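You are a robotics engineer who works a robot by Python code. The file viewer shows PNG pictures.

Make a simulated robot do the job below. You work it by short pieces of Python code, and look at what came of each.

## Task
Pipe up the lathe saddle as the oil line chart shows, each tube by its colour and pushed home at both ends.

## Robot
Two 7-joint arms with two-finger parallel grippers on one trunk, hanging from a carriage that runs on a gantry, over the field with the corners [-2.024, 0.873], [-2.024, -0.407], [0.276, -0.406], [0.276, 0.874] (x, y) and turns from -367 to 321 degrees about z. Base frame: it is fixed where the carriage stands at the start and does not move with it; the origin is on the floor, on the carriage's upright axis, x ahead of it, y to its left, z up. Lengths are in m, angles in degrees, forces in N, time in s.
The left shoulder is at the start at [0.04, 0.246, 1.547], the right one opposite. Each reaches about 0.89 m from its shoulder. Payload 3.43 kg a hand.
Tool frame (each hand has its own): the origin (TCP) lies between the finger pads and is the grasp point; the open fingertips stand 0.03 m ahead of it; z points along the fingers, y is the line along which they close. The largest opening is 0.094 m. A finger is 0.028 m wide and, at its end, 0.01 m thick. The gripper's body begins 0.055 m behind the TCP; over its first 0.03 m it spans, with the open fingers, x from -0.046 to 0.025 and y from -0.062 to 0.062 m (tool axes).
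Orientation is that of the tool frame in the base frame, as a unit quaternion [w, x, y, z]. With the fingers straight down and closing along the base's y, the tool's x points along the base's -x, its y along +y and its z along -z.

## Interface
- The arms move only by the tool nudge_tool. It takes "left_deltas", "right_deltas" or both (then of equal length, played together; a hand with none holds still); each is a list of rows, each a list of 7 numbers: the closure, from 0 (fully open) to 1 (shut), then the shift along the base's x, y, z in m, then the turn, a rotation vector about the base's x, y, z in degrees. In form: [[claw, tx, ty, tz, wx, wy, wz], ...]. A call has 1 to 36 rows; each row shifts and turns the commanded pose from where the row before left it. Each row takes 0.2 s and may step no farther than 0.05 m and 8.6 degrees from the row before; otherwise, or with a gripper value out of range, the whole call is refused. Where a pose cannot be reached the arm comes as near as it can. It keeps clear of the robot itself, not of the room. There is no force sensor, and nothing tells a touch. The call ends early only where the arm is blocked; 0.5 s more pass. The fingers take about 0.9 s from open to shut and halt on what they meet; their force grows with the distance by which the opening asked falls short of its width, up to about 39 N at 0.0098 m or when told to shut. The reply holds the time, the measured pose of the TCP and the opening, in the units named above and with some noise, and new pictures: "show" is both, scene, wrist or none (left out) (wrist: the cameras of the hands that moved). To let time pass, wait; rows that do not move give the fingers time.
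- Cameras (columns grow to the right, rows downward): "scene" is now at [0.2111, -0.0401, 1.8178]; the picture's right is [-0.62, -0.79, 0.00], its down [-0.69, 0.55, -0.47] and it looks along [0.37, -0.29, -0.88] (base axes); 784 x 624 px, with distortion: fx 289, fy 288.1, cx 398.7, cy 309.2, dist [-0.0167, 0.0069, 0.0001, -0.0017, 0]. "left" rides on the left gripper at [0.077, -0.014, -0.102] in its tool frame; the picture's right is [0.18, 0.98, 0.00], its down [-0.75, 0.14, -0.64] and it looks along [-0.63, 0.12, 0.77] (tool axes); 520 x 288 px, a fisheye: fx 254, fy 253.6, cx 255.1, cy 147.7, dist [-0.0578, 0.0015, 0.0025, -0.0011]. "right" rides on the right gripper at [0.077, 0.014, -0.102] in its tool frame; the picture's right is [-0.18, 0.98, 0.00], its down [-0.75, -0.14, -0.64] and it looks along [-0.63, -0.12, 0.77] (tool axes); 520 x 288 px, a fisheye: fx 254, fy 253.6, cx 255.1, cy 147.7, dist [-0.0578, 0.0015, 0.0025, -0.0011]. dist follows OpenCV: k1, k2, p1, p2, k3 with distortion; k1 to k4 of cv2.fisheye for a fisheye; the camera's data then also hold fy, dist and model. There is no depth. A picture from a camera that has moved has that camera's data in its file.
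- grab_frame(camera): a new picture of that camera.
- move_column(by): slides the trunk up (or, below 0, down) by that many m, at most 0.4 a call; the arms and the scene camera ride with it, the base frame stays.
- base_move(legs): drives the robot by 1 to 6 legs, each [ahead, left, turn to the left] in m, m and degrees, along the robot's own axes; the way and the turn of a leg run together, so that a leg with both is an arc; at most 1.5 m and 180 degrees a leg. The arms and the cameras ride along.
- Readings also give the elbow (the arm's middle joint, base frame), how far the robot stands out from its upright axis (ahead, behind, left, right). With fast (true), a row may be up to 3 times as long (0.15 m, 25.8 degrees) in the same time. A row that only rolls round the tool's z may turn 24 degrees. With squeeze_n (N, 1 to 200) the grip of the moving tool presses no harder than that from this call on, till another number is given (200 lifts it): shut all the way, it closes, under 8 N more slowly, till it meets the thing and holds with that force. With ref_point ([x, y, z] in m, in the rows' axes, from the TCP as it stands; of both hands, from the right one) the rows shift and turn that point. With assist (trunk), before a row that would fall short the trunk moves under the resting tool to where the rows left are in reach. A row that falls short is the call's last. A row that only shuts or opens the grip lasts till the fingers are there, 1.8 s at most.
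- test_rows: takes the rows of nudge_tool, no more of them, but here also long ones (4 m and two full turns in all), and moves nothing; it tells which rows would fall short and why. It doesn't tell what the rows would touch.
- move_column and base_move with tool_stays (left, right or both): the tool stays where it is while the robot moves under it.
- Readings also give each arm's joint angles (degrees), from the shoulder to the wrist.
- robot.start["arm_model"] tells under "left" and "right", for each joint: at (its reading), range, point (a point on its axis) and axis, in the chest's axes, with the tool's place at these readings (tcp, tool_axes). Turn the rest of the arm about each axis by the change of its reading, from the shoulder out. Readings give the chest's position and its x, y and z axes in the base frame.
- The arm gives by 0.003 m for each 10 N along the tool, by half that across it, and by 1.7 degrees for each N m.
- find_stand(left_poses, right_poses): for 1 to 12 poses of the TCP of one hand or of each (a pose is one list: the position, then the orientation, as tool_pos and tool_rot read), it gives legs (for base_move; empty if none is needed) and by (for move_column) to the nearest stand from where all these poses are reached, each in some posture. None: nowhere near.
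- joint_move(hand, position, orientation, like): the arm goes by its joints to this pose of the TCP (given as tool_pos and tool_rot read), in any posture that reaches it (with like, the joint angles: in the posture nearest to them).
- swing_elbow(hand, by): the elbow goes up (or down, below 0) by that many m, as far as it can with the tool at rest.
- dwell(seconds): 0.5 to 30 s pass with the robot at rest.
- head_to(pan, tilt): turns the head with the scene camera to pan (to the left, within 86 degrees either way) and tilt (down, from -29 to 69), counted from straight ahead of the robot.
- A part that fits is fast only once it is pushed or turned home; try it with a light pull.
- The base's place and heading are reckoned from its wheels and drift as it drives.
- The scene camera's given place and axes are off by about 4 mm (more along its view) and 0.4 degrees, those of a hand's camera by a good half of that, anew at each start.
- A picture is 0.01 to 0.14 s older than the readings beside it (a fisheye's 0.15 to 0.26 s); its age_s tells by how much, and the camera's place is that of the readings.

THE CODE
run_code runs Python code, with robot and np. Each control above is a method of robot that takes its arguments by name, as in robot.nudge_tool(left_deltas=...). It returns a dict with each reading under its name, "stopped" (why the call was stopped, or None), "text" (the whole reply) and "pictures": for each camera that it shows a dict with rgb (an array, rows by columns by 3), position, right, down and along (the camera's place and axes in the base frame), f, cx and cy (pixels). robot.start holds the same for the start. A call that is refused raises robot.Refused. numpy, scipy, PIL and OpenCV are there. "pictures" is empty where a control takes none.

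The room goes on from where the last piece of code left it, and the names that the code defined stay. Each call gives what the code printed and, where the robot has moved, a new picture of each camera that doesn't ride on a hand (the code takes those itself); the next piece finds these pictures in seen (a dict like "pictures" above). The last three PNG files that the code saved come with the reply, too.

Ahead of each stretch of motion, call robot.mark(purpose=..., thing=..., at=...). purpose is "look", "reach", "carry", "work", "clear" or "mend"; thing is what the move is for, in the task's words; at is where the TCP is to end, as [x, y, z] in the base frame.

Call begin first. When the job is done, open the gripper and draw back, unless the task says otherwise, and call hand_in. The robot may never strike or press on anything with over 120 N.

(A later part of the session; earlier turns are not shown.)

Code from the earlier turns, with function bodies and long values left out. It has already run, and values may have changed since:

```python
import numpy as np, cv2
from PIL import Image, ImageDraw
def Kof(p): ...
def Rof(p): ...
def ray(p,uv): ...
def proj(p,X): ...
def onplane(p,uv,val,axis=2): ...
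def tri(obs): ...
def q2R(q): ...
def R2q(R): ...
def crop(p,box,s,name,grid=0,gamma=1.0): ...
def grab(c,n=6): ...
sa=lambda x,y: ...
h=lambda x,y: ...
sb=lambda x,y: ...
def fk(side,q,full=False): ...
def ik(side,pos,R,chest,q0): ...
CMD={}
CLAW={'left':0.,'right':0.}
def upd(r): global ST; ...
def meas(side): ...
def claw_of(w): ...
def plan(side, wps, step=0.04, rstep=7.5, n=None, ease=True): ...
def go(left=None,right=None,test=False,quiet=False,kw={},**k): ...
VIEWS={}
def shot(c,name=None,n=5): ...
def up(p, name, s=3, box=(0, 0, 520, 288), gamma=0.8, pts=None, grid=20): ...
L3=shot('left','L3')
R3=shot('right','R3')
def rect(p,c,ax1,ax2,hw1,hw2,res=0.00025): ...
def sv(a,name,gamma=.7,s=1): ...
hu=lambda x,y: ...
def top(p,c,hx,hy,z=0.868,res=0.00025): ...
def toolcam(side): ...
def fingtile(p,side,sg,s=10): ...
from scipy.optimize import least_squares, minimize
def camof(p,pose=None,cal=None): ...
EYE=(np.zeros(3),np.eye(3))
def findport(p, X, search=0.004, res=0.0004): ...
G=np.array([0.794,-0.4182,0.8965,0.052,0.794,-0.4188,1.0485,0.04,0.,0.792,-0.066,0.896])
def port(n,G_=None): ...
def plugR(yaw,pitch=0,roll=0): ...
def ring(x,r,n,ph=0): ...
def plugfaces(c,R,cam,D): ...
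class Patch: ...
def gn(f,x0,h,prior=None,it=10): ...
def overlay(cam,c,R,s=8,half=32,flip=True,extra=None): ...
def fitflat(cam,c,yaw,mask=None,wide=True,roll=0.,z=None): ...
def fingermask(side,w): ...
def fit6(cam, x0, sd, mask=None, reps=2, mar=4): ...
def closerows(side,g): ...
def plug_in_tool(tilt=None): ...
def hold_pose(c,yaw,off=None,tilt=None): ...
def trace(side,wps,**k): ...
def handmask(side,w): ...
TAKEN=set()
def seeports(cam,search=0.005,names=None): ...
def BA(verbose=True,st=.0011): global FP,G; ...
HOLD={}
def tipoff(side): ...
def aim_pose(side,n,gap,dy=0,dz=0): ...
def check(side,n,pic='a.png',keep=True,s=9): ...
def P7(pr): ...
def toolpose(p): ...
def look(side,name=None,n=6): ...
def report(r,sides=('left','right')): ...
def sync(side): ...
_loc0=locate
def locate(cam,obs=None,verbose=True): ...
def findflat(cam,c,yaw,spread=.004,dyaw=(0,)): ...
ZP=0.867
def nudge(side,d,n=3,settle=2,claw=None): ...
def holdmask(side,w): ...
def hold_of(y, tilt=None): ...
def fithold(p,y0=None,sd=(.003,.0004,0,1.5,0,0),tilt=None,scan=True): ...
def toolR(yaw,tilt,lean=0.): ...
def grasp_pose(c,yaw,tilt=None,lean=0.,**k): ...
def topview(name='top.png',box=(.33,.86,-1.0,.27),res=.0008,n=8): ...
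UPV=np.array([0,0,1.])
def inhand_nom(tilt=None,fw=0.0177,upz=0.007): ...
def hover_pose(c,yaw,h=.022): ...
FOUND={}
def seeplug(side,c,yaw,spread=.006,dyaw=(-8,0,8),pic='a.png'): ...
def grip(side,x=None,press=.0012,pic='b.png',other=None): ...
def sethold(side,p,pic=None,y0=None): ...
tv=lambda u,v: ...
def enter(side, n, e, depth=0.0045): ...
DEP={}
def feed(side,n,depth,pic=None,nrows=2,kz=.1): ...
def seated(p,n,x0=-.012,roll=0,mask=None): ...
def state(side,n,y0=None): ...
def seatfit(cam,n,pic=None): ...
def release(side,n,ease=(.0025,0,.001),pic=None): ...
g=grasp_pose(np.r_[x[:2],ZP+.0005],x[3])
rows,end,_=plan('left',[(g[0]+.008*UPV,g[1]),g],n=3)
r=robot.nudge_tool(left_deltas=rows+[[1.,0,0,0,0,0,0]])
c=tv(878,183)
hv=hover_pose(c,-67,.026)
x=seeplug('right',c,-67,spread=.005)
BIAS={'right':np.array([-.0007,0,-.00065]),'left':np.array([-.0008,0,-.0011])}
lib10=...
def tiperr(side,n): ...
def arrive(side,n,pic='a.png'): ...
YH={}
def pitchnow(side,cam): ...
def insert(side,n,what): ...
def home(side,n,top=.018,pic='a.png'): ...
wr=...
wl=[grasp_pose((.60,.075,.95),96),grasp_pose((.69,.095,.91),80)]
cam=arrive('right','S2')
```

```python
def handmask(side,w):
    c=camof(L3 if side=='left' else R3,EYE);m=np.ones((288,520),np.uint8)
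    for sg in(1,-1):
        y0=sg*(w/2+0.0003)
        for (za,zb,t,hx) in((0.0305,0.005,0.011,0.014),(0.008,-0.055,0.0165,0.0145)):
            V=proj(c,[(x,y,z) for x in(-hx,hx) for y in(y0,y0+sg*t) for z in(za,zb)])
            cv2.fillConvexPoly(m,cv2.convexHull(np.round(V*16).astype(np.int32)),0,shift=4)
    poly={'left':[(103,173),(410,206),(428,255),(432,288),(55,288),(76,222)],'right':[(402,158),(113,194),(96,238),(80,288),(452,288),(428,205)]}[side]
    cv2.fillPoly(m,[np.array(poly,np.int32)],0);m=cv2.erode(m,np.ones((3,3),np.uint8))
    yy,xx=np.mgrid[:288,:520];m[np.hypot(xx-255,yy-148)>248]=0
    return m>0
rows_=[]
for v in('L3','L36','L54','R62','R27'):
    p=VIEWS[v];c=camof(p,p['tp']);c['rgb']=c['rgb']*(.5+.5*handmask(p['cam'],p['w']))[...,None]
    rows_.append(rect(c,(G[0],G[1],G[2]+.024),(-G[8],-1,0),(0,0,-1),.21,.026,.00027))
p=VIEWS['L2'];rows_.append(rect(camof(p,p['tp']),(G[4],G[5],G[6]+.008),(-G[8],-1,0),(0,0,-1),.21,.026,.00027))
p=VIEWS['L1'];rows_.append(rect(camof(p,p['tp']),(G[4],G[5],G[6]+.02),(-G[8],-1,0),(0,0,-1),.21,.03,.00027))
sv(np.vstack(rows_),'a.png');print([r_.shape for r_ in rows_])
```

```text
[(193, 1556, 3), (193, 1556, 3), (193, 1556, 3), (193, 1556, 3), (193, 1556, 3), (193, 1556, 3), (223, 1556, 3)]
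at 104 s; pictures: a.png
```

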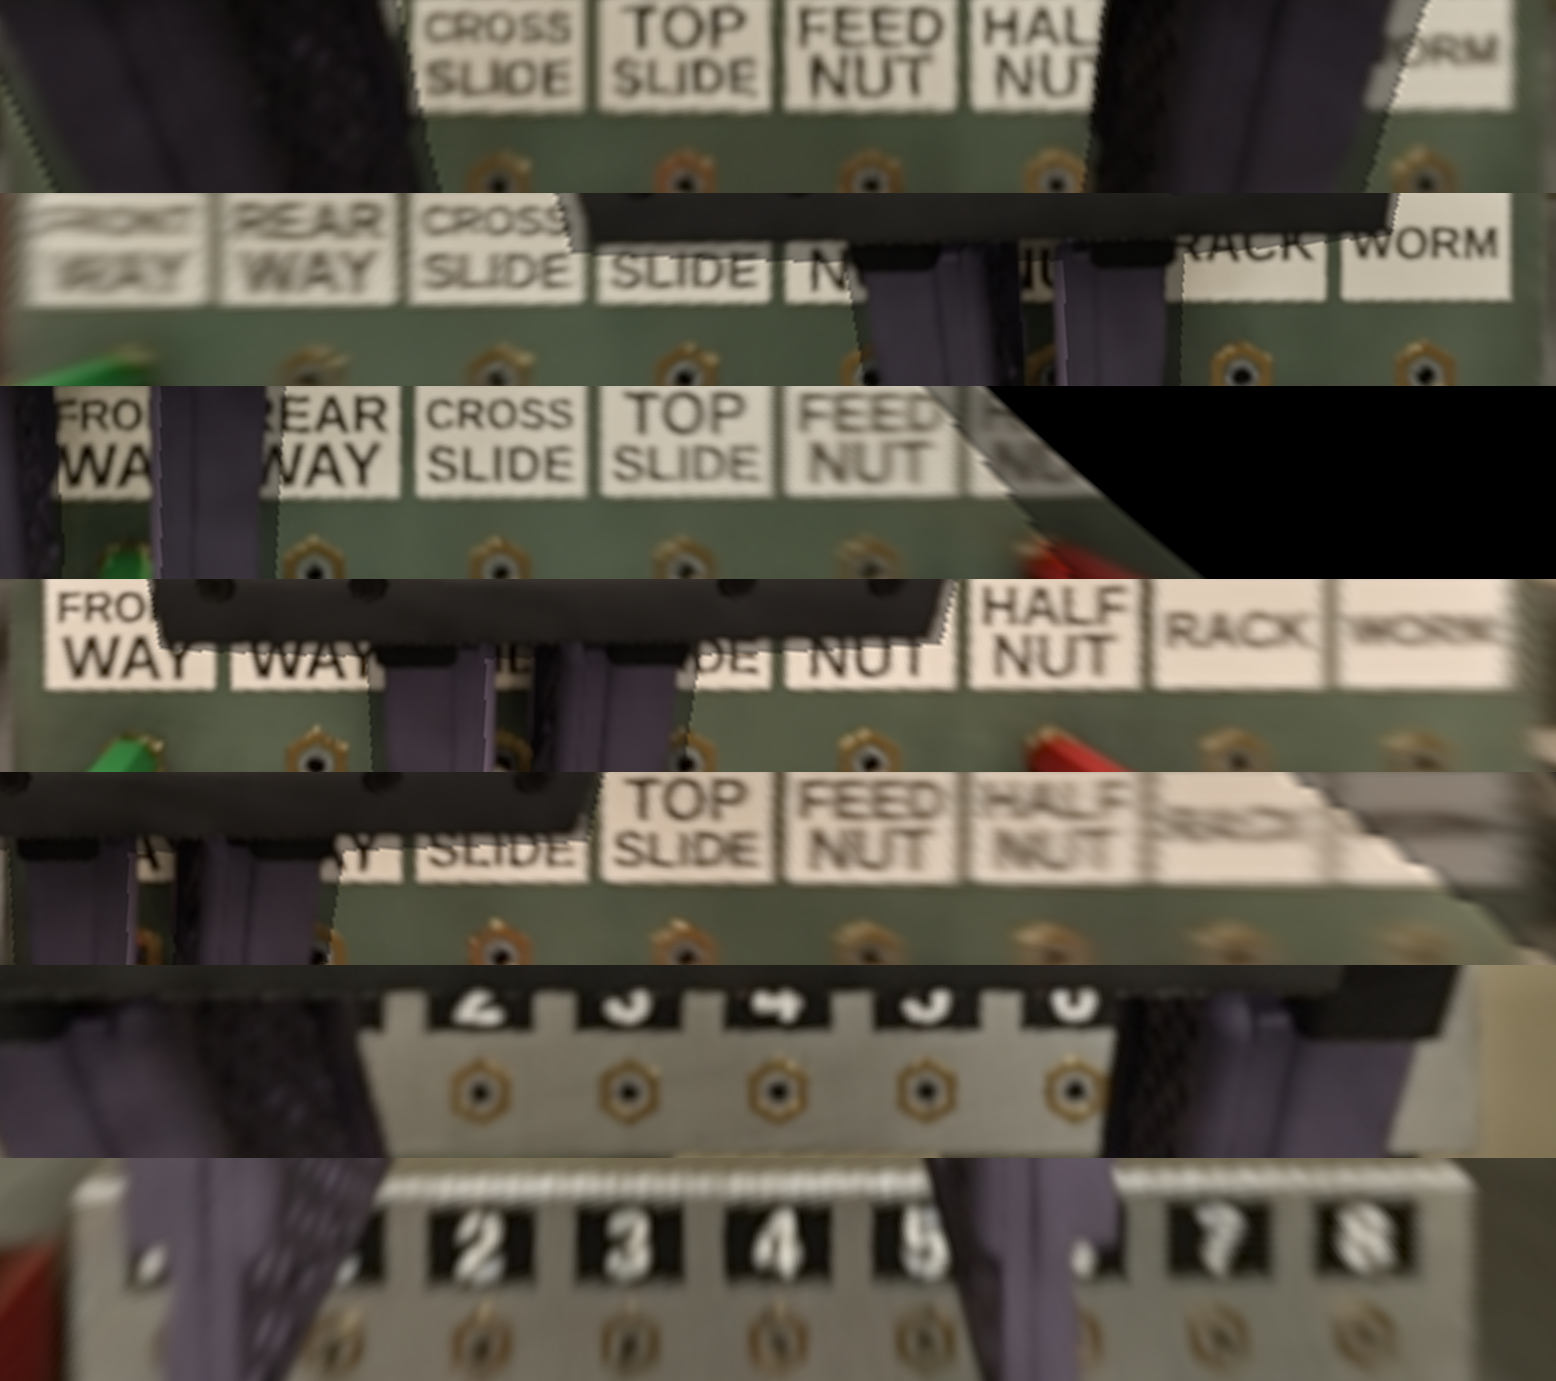

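```python
_port0=port
LM={'G':np.array([0,0,.0203]),'N':np.array([0,0,.017])}
def port(n,G_=None):
    if n[0] in 'GN':
        a='S' if n[0]=='G' else 'M';i=int(n[1]);return (_port0(a+str(i),G_)+_port0(a+str(i+1),G_))/2+LM[n[0]]
    return _port0(n,G_)
def findgap(p,X,kind,search=.004,res=.0004):
    hw,top,bot,gap=(.0065,.003,.005,.002) if kind=='G' else (.011,.003,.004,.0056)
    a=rect(p,X+[0,0,(top-bot)/2],(0,-1,0),(0,0,-1),hw+search,(top+bot)/2+search,res).sum(2).astype(np.float32)
    yy=np.arange(-hw,hw+1e-9,res);zz=top-np.arange(0,top+bot+1e-9,res);from scipy.special import erf
    sg=.0009*np.linalg.norm(X-p['position'])/.15;st=lambda x:.5+.5*erf(x/sg/1.414)
    T=(st(zz)[:,None]*(st(yy-gap)+st(-yy-gap))[None,:]).astype(np.float32)*(1 if kind=='G' else -1)
    s=cv2.matchTemplate(a,T,cv2.TM_CCOEFF_NORMED);i,j=np.unravel_index(np.argmax(s[1:-1,1:-1]),(s.shape[0]-2,s.shape[1]-2));i+=1;j+=1
    di=0.5*(s[i-1,j]-s[i+1,j])/(s[i-1,j]-2*s[i,j]+s[i+1,j]);dj=0.5*(s[i,j-1]-s[i,j+1])/(s[i,j-1]-2*s[i,j]+s[i,j+1])
    Y=X+np.array([0,search-(j+dj)*res,search-(i+di)*res]);return Y,proj(p,Y),float(s[i,j])
_see0=seeports
def seegaps(cam,search):
    m=handmask(cam['cam'],cam['w']);out=[]
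    for n in ['G%d'%i for i in range(7)]+['N%d'%i for i in range(8)]:
        X=port(n);d=X-cam['position'];hw=.0065 if n[0]=='G' else .011
        if d[0]<0.55*np.linalg.norm(d) or d@cam['along']<0: continue
        uv=np.round(proj(cam,[X+[0,a,b] for a in(-hw,hw) for b in(-.005,.003)])).astype(int)
        if uv.min()<2 or uv[:,0].max()>517 or uv[:,1].max()>285 or not m[uv[:,1],uv[:,0]].all(): continue
        Y,u,s=findgap(cam,X,n[0],search)
        if s>.9: out.append((n,u,s))
    return out
rec=[]
for v in('L2','L3','L36','L38','L44','L54','L56','R27','R29','R33','R8'):
    p=VIEWS[v];c=camof(p,p['tp']);c['tp']=p['tp']
    for n,u,s in seegaps(c,.003): rec.append((v,n,u,s,c))
for kind in 'GN':
    R_=[r_ for r_ in rec if r_[1][0]==kind]
    s=least_squares(lambda d:np.r_[np.concatenate([proj(c,port(n)+d)-u for v,n,u,s,c in R_]),d/.003],np.zeros(3),x_scale=.001,loss='soft_l1',f_scale=.4);LM[kind]=LM[kind]+s.x
    print(kind,LM[kind],len(R_),'rms',np.sqrt(np.mean(s.fun[:-3]**2)),'max',np.abs(s.fun[:-3]).max(),'min score',min(r_[3] for r_ in R_))
def seeports(cam,search=.005,names=None): return _see0(cam,search)+[(n,u,1.01) for n,u,s in seegaps(cam,min(search,.007))]
def _fmt(o): return ' '.join(x[0] for x in o)
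def locate(cam,obs=None,verbose=True):
    o=[x for x in seeports(cam,search=.009) if x[2]>.75]
    pose,_=_loc0(cam,o,verbose=False)
    c2=camof(cam,pose);o=seeports(c2,search=.003);o=[x for x in o if np.abs(proj(c2,port(x[0]))-x[1]).max()<2.5]
    pose,_=_loc0(cam,o,False);c2=camof(cam,pose);er=max(np.abs(proj(c2,port(x[0]))-x[1]).max() for x in o)
    if verbose: print(' [%s] d'%_fmt(o),np.round((pose[0]-cam['tp'][0])*1000,1),'res %.1f'%er,end=' ')
    assert len(o)>=3
    return pose,o
cam=arrive('right','S2',None)
```

```text
G [-0.0002  0.      0.0209] 33 rms 0.16313834398622676 max 0.41950688361836797 min score 0.9728118181228638
Traceback (most recent call last):
  File "code78", line 34, in <module>
    s=least_squares(lambda d:np.r_[np.concatenate([proj(c,port(n)+d)-u for v,n,u,s,c in R_]),d/.003],np.zeros(3),x_scale=.001,loss='soft_l1',f_scale=.4);LM[kind]=LM[kind]+s.x
  File "code78", line 34, in <lambda>
    s=least_squares(lambda d:np.r_[np.concatenate([proj(c,port(n)+d)-u for v,n,u,s,c in R_]),d/.003],np.zeros(3),x_scale=.001,loss='soft_l1',f_scale=.4);LM[kind]=LM[kind]+s.x
                                   ~~~~~~~~~~~~~~^^^^^^^^^^^^^^^^^^^^^^^^^^^^^^^^^^^^^^^^^^^
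ValueError: need at least one array to concatenate
at 104 s; pictures: none, as the robot has not moved
```

```python
USE_N=False
def seeports(cam,search=.005,names=None): return _see0(cam,search)+[(n,u,1.01) for n,u,s in seegaps(cam,min(search,.007)) if USE_N or n[0]=='G']
def _fmt(o): return ' '.join(x[0] for x in o)
def locate(cam,obs=None,verbose=True):
    o=[x for x in seeports(cam,search=.009) if x[2]>.75]
    pose,_=_loc0(cam,o,verbose=False)
    c2=camof(cam,pose);o=seeports(c2,search=.003);o=[x for x in o if np.abs(proj(c2,port(x[0]))-x[1]).max()<2.5]
    pose,_=_loc0(cam,o,False);c2=camof(cam,pose);er=max(np.abs(proj(c2,port(x[0]))-x[1]).max() for x in o)
    if verbose: print(' [%s] d'%_fmt(o),np.round((pose[0]-cam['tp'][0])*1000,1),'res %.1f'%er,end=' ')
    assert len(o)>=3
    return pose,o
cam=arrive('right','S2',None)
insert('right','S2','purple tube into CROSS SLIDE')
```

```text
[S1 S4 S6 S7 G0 G3 G4] d [-1.2  0.  -0.3] res 0.3 R63 tip-port mm [-5.   1.9  0. ] axis yaw/pitch [0.3 0.1] w 0.0145
hold fw/left mm [ 2.5 -0. ] yaw -2.0 fit 5.1 | with pitch: fw 1.9 pitch -2.2
tip-port [-5.   1.9  0. ]
 [S1 S4 S6 S7 G0 G3 G4] d [-0.3 -0.1  0.1] res 0.2 R64 tip-port mm [-1.7  0.3 -0.7] axis yaw/pitch [0.1 0.1] w 0.0145
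 [S1 S4 S6 S7 G0 G3 G4] d [-0.5  0.3  0.1] res 0.2 R65 tip-port mm [ 1.9  0.2 -0.6] axis yaw/pitch [-0.2 -0.4] w 0.0145
   pitch 0.2 3.6 slip 0.3
 [S1 S4 S6 G0 G3 G4] d [-0.5  0.7 -0.1] res 0.1 R66 tip-port mm [ 7.4  0.1 -0.6] axis yaw/pitch [ 0.3 -1.6] w 0.0145
   pitch 3.0 slip 0.0
 [S1 S4 S6 G0 G3 G4] d [0.1 0.4 1.3] res 0.1 R67 tip-port mm [ 7.3  0.1 -0.5] axis yaw/pitch [-0.1 -0.1] w 0.0145
   under light pull moved -0.0
 [S1 S4 S6 G0 G3 G4] d [-1.   0.2 -0.3] res 0.1 R68 tip-port mm [ 8.2  0.1 -0.6] axis yaw/pitch [-0.  -0.1] w 0.0244
seat S2 [-11.17   0.07  -0.13] [-0.2  1.  -2.2] 3.17
at 110 s; pictures: scene, a.png
```

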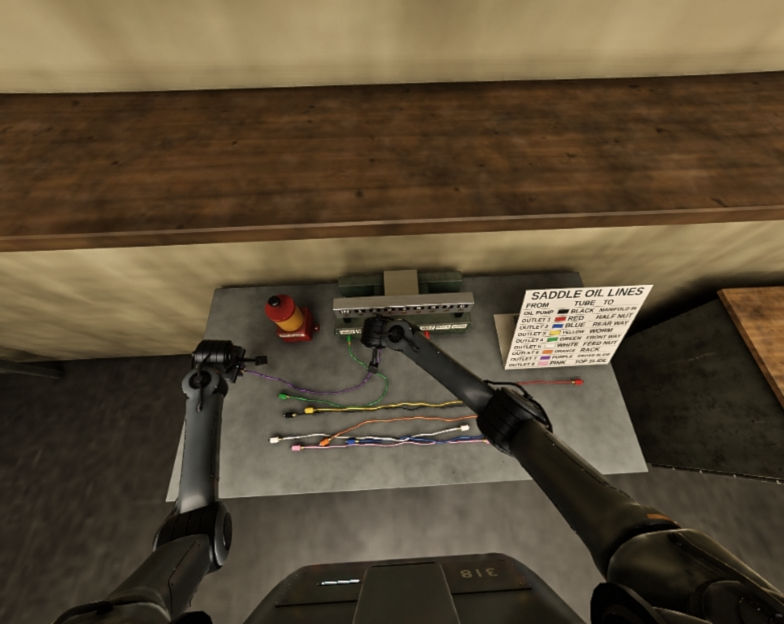

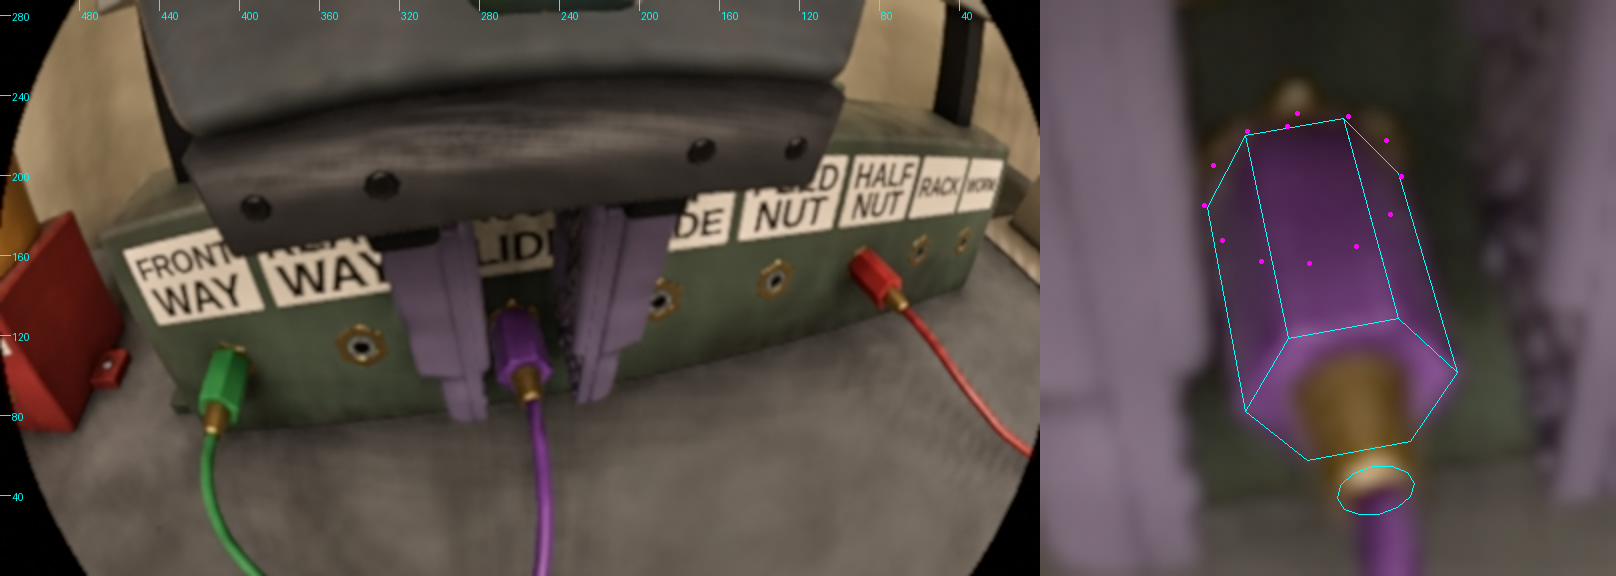

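```python
OPEN=claw_of(.026);CLAW['right']=OPEN=claw_of(.0245)
def leave(side):
    t,R=CMD[side];return (t+[-.02,0,.025],R,OPEN)
sync('left');hl=grasp_pose((.69,.10,ZP+.001),80)
c=tv(1186,338);hv=hover_pose(c,-78,.026)
robot.mark(purpose='reach',thing='yellow tube',at=list(map(float,hv[0])))
wr=[leave('right'),grasp_pose((.67,-.47,.945),-30),grasp_pose((.60,-.64,.925),-70),hv]
rr,er,_=plan('right',wr);rl,el,_=plan('left',[(hl[0]+.015*UPV,hl[1]),hl],step=.02)
rl+=[[OPEN,0,0,0,0,0,0]]*4;CMD['left']=el;CLAW['left']=OPEN
r2,el,_=plan('left',[(el[0]+[0,-.005,.04],el[1]),grasp_pose((.60,.02,.96),85)]);rl+=r2
n=max(len(rl),len(rr)+2);pad=lambda rows,n:rows+[[rows[-1][0],0,0,0,0,0,0]]*(n-len(rows))
tx=robot.test_rows(left_deltas=pad(rl,n),right_deltas=pad(rr,n))['text'];print(n,tx);assert 'short' not in tx
r=robot.nudge_tool(left_deltas=pad(rl,n),right_deltas=pad(rr,n));upd(r);CMD.update(left=el,right=er);report(r)
x=seeplug('right',c,-78,spread=.006,dyaw=(-12,-4,4))
```

```text
15 every row is in reach
left t 112.8 pos [0.5977 0.0101 0.9841] err mm [-1.3  1.9 -1.4] rot [ 0.1 -0.1  0.1] w 0.0245 q [-17, 12, 9, 107, -6, -89, 87]
right t 112.8 pos [ 0.58   -0.6668  0.9197] err mm [-0.1 -0.6  1.2] rot [ 0.1  0.2 -0. ] w 0.0244 q [-15, 22, -16, 101, -16, -82, 116]
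plug [  0.5825  -0.6747   0.867  -74.9758] fit 2.72 | free pitch/roll [ 0.9 -1.1] 2.64
at 113 s; pictures: scene, a.png
```

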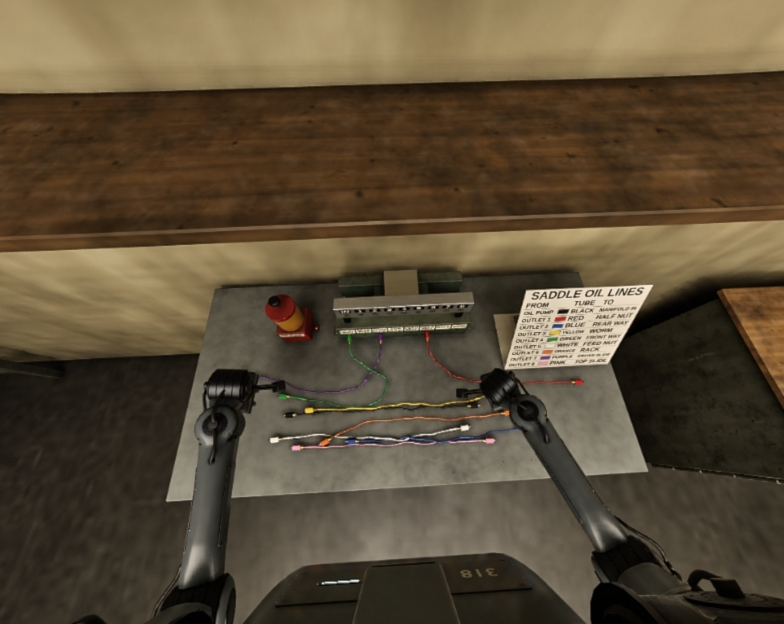

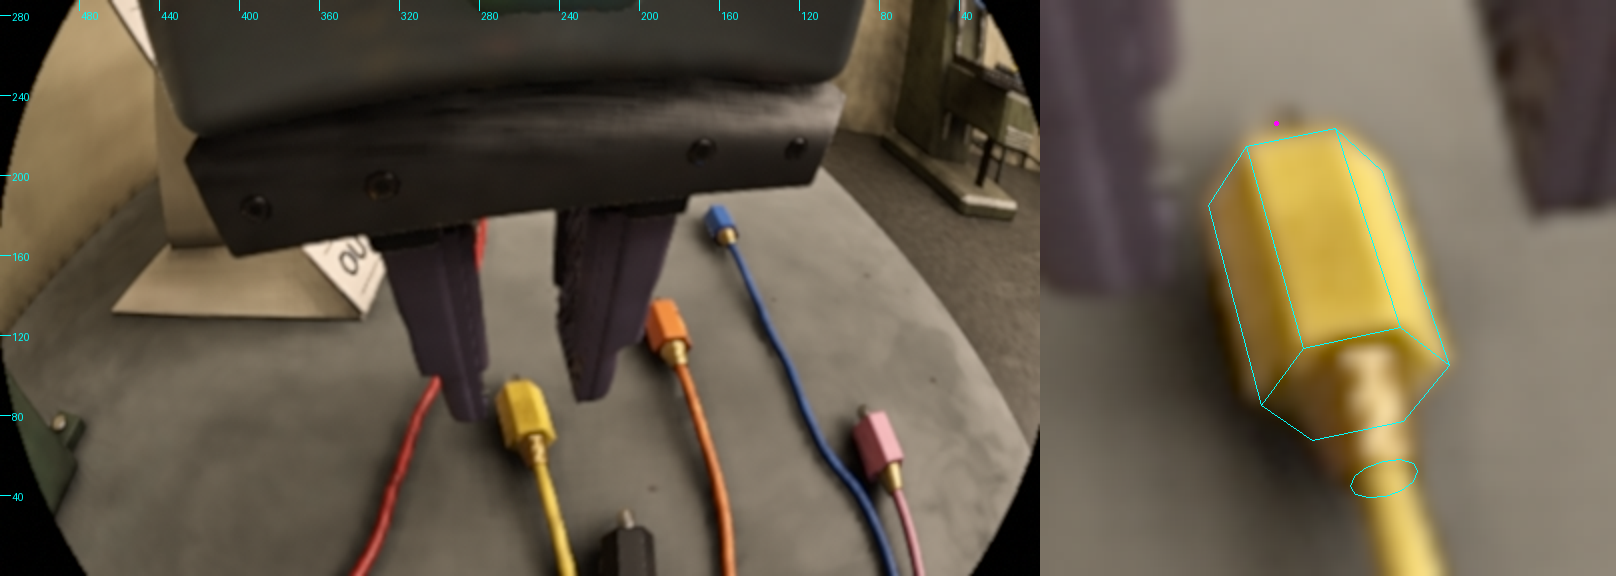

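```python
y=grip('right',pic=None)
wr=[grasp_pose((.587,-.675,.895),-72),grasp_pose((.66,-.63,.915),-30),aim_pose('right','S7',.03,dz=.002),aim_pose('right','S7',.006)]
robot.mark(purpose='carry',thing='yellow tube to WORM',at=list(map(float,wr[-1][0])))
go(right=wr,step=.03,settle=2)
cam=arrive('right','S7')
```

```text
right t 114.7 pos [ 0.5793 -0.6634  0.8931] err mm [-0.1 -0.2  1.8] rot [-0.4 -0.  -0. ] w 0.0143 q [-12, 25, -23, 96, -14, -77, 117]
hold fw/left mm [-0.1 -0.1] yaw 0.3 fit 3.6 | with pitch: fw -0.1 pitch -0.1
right t 117.9 pos [ 0.7508 -0.5919  0.9236] err mm [-0.7  0.4 -1.3] rot [ 0.3 -0.2 -0. ] w 0.0143 q [16, 23, -32, 77, -42, -58, 71]
 [S3 S4 S6 G3 G4 G5] d [0.2 0.1 1. ] res 0.1 R70 tip-port mm [-5.5  0.8  0. ] axis yaw/pitch [0.2 0.3] w 0.0143
hold fw/left mm [ 0.5 -0. ] yaw 0.5 fit 4.6 | with pitch: fw 0.5 pitch -0.1
tip-port [-4.9  0.8  0. ]
at 118 s; pictures: scene, a.png
```

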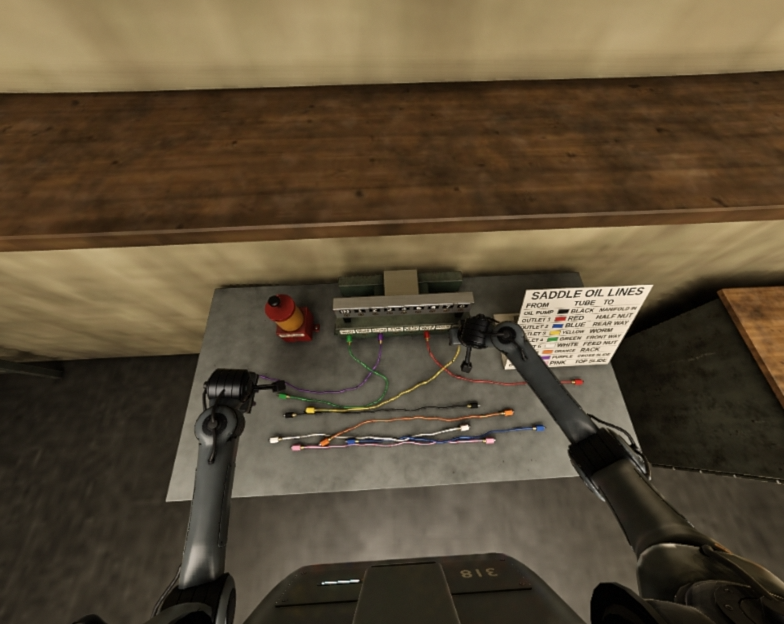

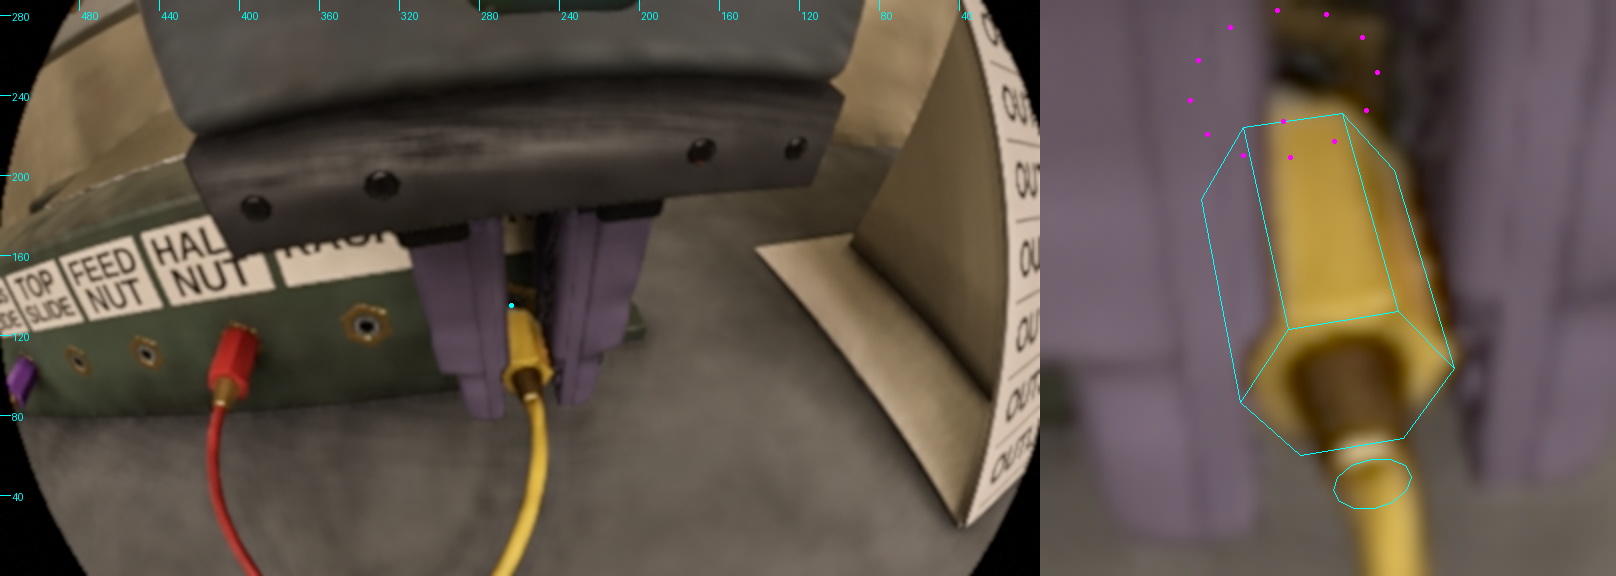

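```python
BIAS['right']=np.array([-.0002,0,-.0002]);sethold('right',cam,None)
insert('right','S7','yellow tube into WORM')
```

```text
hold fw/left mm [ 0.5 -0. ] yaw 0.5 fit 4.6 | with pitch: fw 0.5 pitch -0.1
 [S3 S4 S6 G3 G4 G5] d [ 0.8  0.1 -0.3] res 0.1 R71 tip-port mm [-1.6 -0.   0.7] axis yaw/pitch [0.3 0.4] w 0.0143
 [S3 S4 S6 G3 G4 G5] d [-0.3 -0.8 -0.6] res 0.1 R72 tip-port mm [2.1 0.  0.4] axis yaw/pitch [ 0.1 -0.1] w 0.0143
   pitch -1.1 -0.3 slip 0.1
 [S3 S4 S6 G4 G5] d [ 0.7 -0.8  0.7] res 0.1 R73 tip-port mm [7.4 0.  0.3] axis yaw/pitch [ 0.2 -1. ] w 0.0143
   pitch -1.8 slip -0.4
 [S3 S4 S6 G4 G5] d [ 0.2  0.  -0.6] res 0.1 R74 tip-port mm [ 7.2 -0.   0.5] axis yaw/pitch [-0.   0.3] w 0.0143
   under light pull moved -0.2
 [S3 S4 S6 G4 G5] d [-0.  -0.4 -0.4] res 0.1 R75 tip-port mm [ 7.  -1.3 -1.5] axis yaw/pitch [ 0.1 -0.1] w 0.0245
seat S7 [-11.91  -0.08   0.51] [ 0.2 -1.5 -0.9] 2.96
at 124 s; pictures: scene, a.png
```

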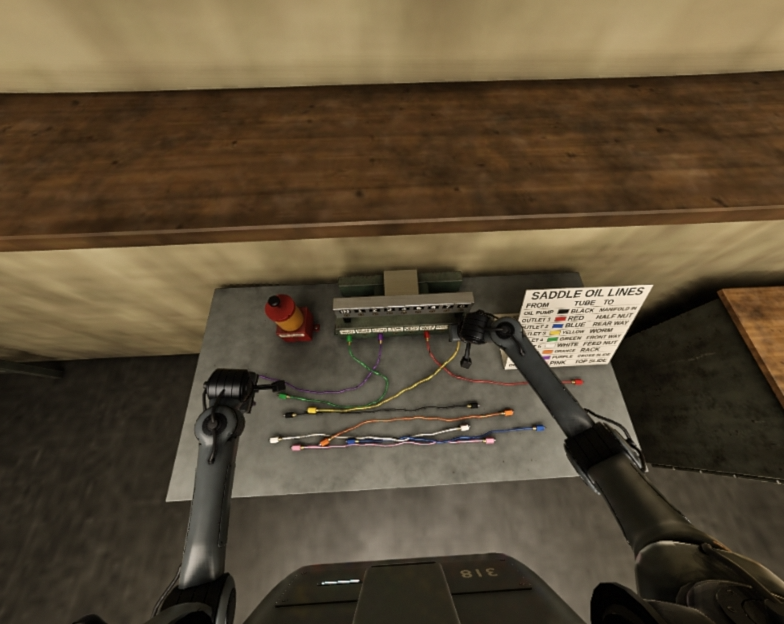

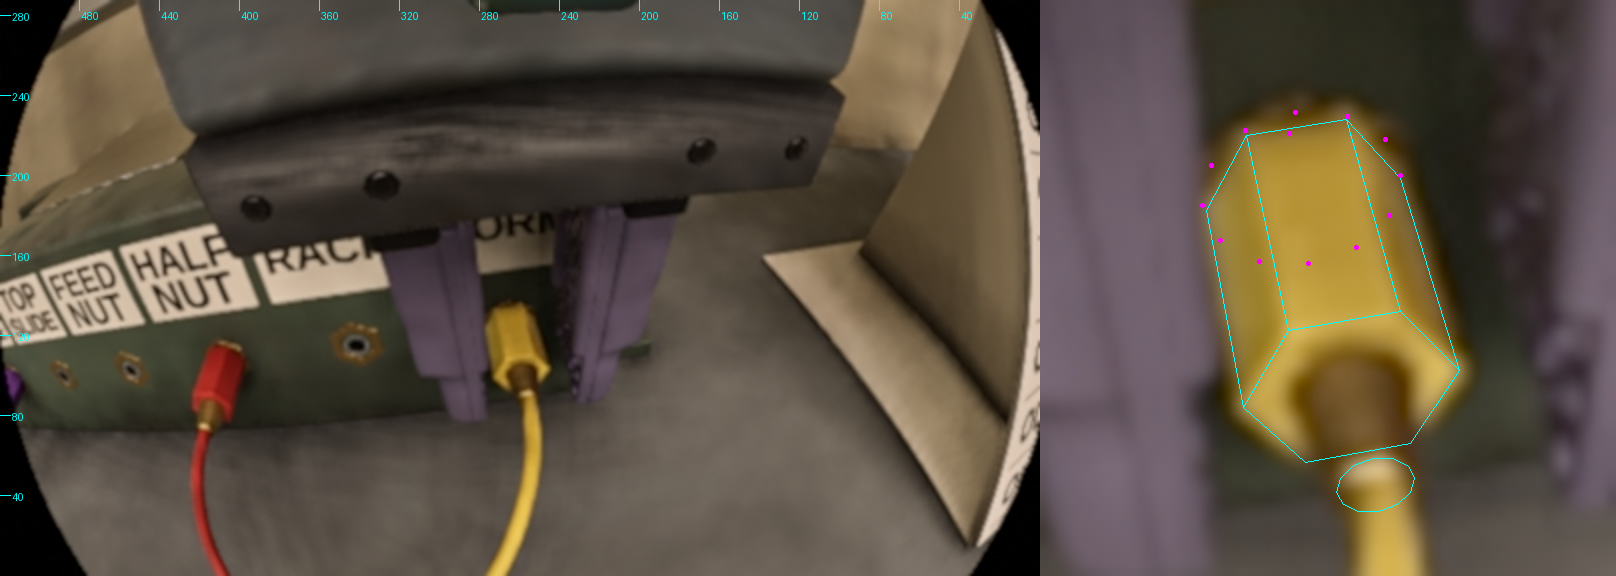

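```python
def home(side,n,top=.0165,pic='a.png'):
    d=top-DEP[side];dz=.0036
    rows=[[1.,.004,0,.0016,0,0,0]]+[[1.,(d-.004)/2,0,(dz-.0016)/2,0,0,0]]*2+[[1.,0,0,0,0,0,0]]*2
    r=robot.nudge_tool(**{side+'_deltas':rows});upd(r);DEP[side]=top
    if r['stopped'] or 'out of reach' in r['text']: print(r['text']);raise RuntimeError('short')
    cam,e=check(side,n,pic=pic,keep=False);p1,sl=pitchnow(side,cam);print('   pitch',round(p1,1),'slip',round(sl*1000,1))
    assert e[0]+min(sl,0)>.0055,'not home'
    for k in range(2):
        d0=e[0];nudge(side,np.array([.003,0,.0013]),n=1,settle=2);top+=.003;dz+=.0013;DEP[side]=top
        cam,e=check(side,n,pic=pic,keep=False)
        if e[0]-d0<.0004: break
    p1,sl=pitchnow(side,cam);print('   pitch',round(p1,1),'slip',round(sl*1000,1));d0=e[0]
    assert e[0]+min(sl,0)>.0066,'not home'
    nudge(side,np.array([d0-.0022-top,0,-dz-.0004]),n=3,settle=2)
    cam,e=check(side,n,pic=pic,keep=False);print('   under light pull moved',round((e[0]-d0)*1000,1))
    assert e[0]>d0-.0006,'came out'
    return release(side,n,pic=pic)
SEATS={};ROLL={}
def audit(cam,quiet=False):
    m=handmask(cam['cam'],cam['w']);out={}
    for n in sorted(TAKEN):
        c=port(n)+[-.0112,0,0];d=c-cam['position']
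        if d@cam['along']<0 or np.linalg.norm(d)>.3: continue
        uv=np.round(proj(cam,[c+[a,b,z] for a in(-.02,.011) for b in(-.008,.008) for z in(-.007,.007)])).astype(int)
        if uv.min()<3 or uv[:,0].max()>516 or uv[:,1].max()>284 or m[uv[:,1],uv[:,0]].mean()<.99: continue
        x_,e_=fit6(cam,np.r_[c,0,0,ROLL.get(n,0)],[.003,0,0,0,0,10],m,mar=3);out[n]=round((x_[0]-port(n)[0])*1000,1);SEATS.setdefault(n,[]).append(out[n])
    if not quiet: print('audit',out)
for v in('L53','L54','L59','R62','R68','R70','R75'):
    keep=set(TAKEN);TAKEN={'L53':{'S0','S5'},'L54':{'S0','S5'},'L59':{'S0','S5'},'R62':{'S0','S5'},'R68':{'S0','S5','S2'},'R70':{'S0','S5','S2'}}.get(v,keep)
    p=VIEWS[v];print(v,end=' ');audit(camof(p,p['tp']));TAKEN=keep
c=np.array([.526,-.718,ZP]);hv=hover_pose(c,-85,.024)
robot.mark(purpose='reach',thing='orange tube',at=list(map(float,hv[0])))
go(right=[leave('right'),grasp_pose((.64,-.64,.94),-40),grasp_pose((.54,-.705,.92),-78),hv],settle=2)
x=seeplug('right',c,-85,spread=.004,dyaw=(0,))
```

```text
L53 audit {'S5': np.float64(-10.9)}
L54 audit {'S0': np.float64(-11.2)}
L59 audit {}
R62 audit {'S0': np.float64(-11.0), 'S5': np.float64(-11.2)}
R68 audit {'S0': np.float64(-11.4), 'S2': np.float64(-11.4), 'S5': np.float64(-11.0)}
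R70 audit {'S5': np.float64(-11.0)}
R75 audit {'S5': np.float64(-11.1), 'S7': np.float64(-11.2)}
right t 127.3 pos [ 0.525  -0.7063  0.9156] err mm [ 0.  -0.1 -0.9] rot [-0.3 -0.2 -0.2] w 0.0245 q [-24, 26, -11, 105, -22, -78, 127]
plug [  0.5269  -0.7173   0.867  -84.7369] fit 2.7 | free pitch/roll [ 1.8 -1.4] 2.56
at 127 s; pictures: scene, a.png
```

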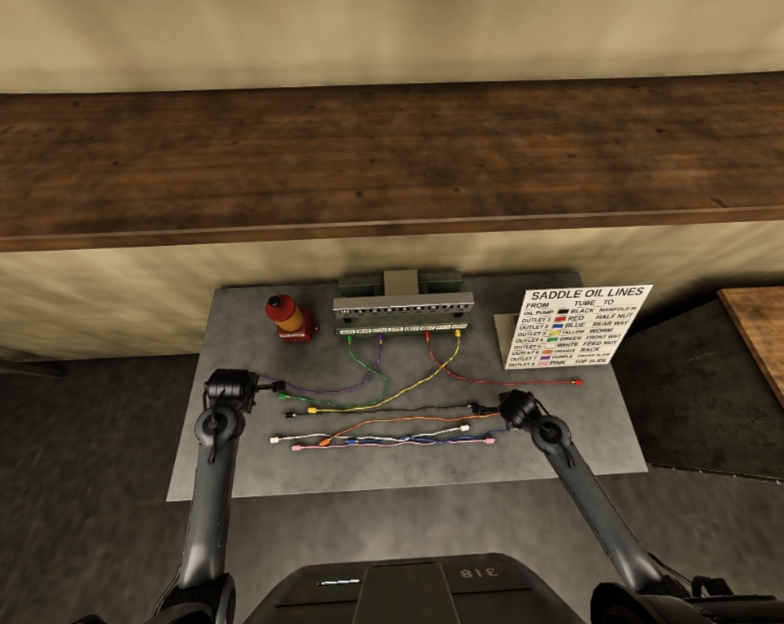

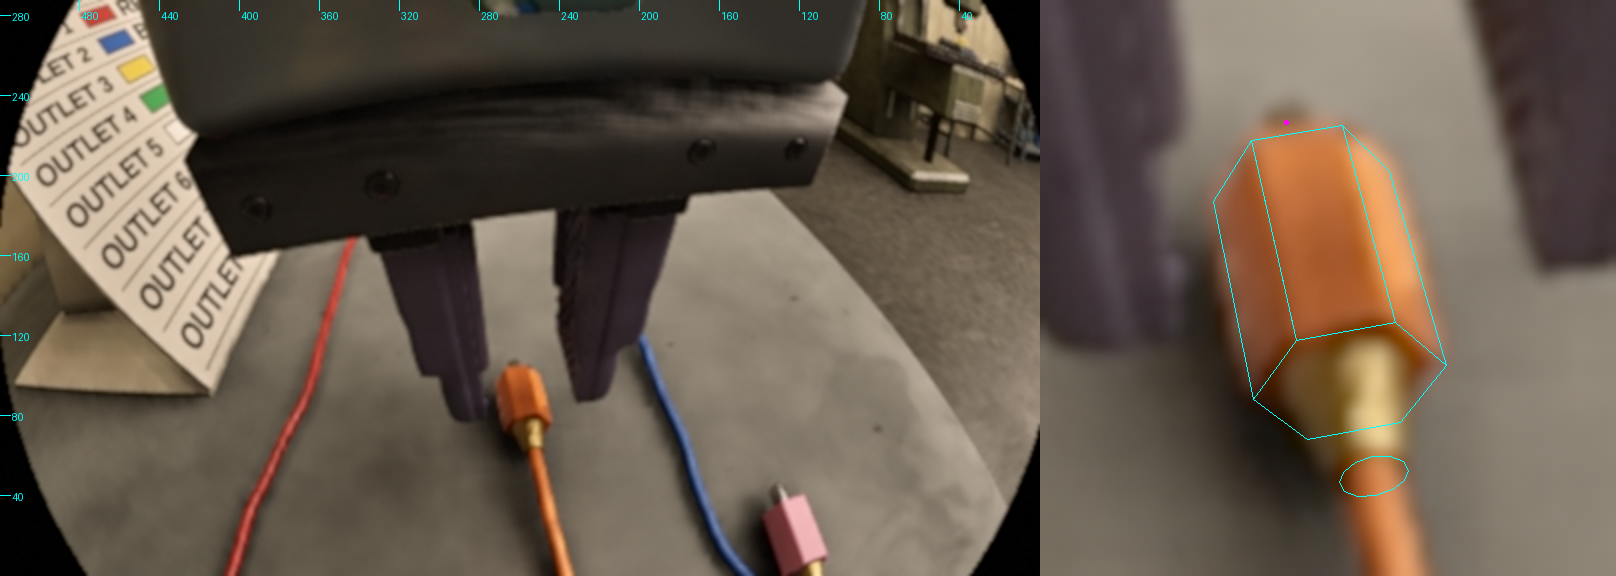

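```python
import inspect
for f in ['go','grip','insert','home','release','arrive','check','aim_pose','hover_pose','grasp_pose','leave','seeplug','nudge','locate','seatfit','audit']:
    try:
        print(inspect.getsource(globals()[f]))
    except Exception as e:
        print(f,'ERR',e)
S=topview()
cam=look('right'); up(cam,'a.png')
```

```text
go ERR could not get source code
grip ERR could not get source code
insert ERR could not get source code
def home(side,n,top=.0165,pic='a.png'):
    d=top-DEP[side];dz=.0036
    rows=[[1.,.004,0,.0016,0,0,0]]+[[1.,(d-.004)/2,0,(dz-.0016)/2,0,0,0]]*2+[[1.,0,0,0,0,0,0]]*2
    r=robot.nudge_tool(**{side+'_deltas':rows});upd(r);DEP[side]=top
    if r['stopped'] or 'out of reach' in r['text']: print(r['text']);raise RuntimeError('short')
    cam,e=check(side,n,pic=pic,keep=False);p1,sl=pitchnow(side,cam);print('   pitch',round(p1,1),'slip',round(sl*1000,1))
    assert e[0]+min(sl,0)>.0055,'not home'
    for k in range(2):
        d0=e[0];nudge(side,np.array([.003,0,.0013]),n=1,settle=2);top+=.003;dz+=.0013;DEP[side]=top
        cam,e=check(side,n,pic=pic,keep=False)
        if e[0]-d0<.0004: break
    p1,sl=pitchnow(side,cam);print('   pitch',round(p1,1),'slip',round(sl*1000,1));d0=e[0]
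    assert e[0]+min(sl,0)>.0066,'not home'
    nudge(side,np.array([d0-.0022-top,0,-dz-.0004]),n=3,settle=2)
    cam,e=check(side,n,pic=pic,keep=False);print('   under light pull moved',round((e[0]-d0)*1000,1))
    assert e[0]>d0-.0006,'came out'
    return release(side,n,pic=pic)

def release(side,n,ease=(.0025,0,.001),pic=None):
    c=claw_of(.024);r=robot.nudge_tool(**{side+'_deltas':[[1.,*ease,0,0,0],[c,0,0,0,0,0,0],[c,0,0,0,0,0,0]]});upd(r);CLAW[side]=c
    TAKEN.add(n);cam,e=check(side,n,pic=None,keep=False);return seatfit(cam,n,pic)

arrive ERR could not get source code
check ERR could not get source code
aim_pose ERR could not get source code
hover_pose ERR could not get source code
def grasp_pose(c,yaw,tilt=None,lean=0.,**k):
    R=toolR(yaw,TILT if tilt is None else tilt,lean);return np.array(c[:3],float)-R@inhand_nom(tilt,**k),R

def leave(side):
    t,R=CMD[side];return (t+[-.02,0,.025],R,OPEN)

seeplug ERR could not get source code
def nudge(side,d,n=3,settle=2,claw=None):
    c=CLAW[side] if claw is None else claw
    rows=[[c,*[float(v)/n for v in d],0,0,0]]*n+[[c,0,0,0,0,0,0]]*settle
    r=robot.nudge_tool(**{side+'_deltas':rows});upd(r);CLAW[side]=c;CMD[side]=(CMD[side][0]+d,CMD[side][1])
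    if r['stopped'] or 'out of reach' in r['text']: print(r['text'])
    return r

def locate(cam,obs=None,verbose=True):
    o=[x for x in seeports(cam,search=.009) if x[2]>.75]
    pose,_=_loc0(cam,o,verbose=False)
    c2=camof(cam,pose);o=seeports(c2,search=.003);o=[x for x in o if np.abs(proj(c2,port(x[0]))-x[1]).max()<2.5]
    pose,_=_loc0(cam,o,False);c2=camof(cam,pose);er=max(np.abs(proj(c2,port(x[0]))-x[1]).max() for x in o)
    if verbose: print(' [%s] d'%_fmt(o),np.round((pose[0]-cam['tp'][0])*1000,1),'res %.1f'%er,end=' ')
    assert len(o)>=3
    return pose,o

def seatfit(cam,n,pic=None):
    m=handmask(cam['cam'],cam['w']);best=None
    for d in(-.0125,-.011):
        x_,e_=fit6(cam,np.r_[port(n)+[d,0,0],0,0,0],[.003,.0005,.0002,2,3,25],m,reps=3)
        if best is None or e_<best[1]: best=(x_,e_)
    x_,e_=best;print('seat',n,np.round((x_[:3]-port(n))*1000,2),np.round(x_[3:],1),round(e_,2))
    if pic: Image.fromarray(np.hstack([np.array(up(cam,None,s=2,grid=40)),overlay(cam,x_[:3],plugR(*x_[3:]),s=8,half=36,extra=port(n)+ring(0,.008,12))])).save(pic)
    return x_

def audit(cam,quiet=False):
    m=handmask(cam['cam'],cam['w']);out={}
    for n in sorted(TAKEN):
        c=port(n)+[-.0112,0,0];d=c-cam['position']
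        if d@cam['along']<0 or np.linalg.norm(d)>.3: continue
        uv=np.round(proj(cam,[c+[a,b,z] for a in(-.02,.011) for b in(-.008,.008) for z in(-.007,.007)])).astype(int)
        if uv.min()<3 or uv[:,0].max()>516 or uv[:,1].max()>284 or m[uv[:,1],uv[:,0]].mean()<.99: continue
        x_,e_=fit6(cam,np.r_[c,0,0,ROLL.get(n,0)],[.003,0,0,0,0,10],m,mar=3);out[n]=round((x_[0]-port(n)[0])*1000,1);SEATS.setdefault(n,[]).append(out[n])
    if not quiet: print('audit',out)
at 127 s; pictures: top.png, a.png
```

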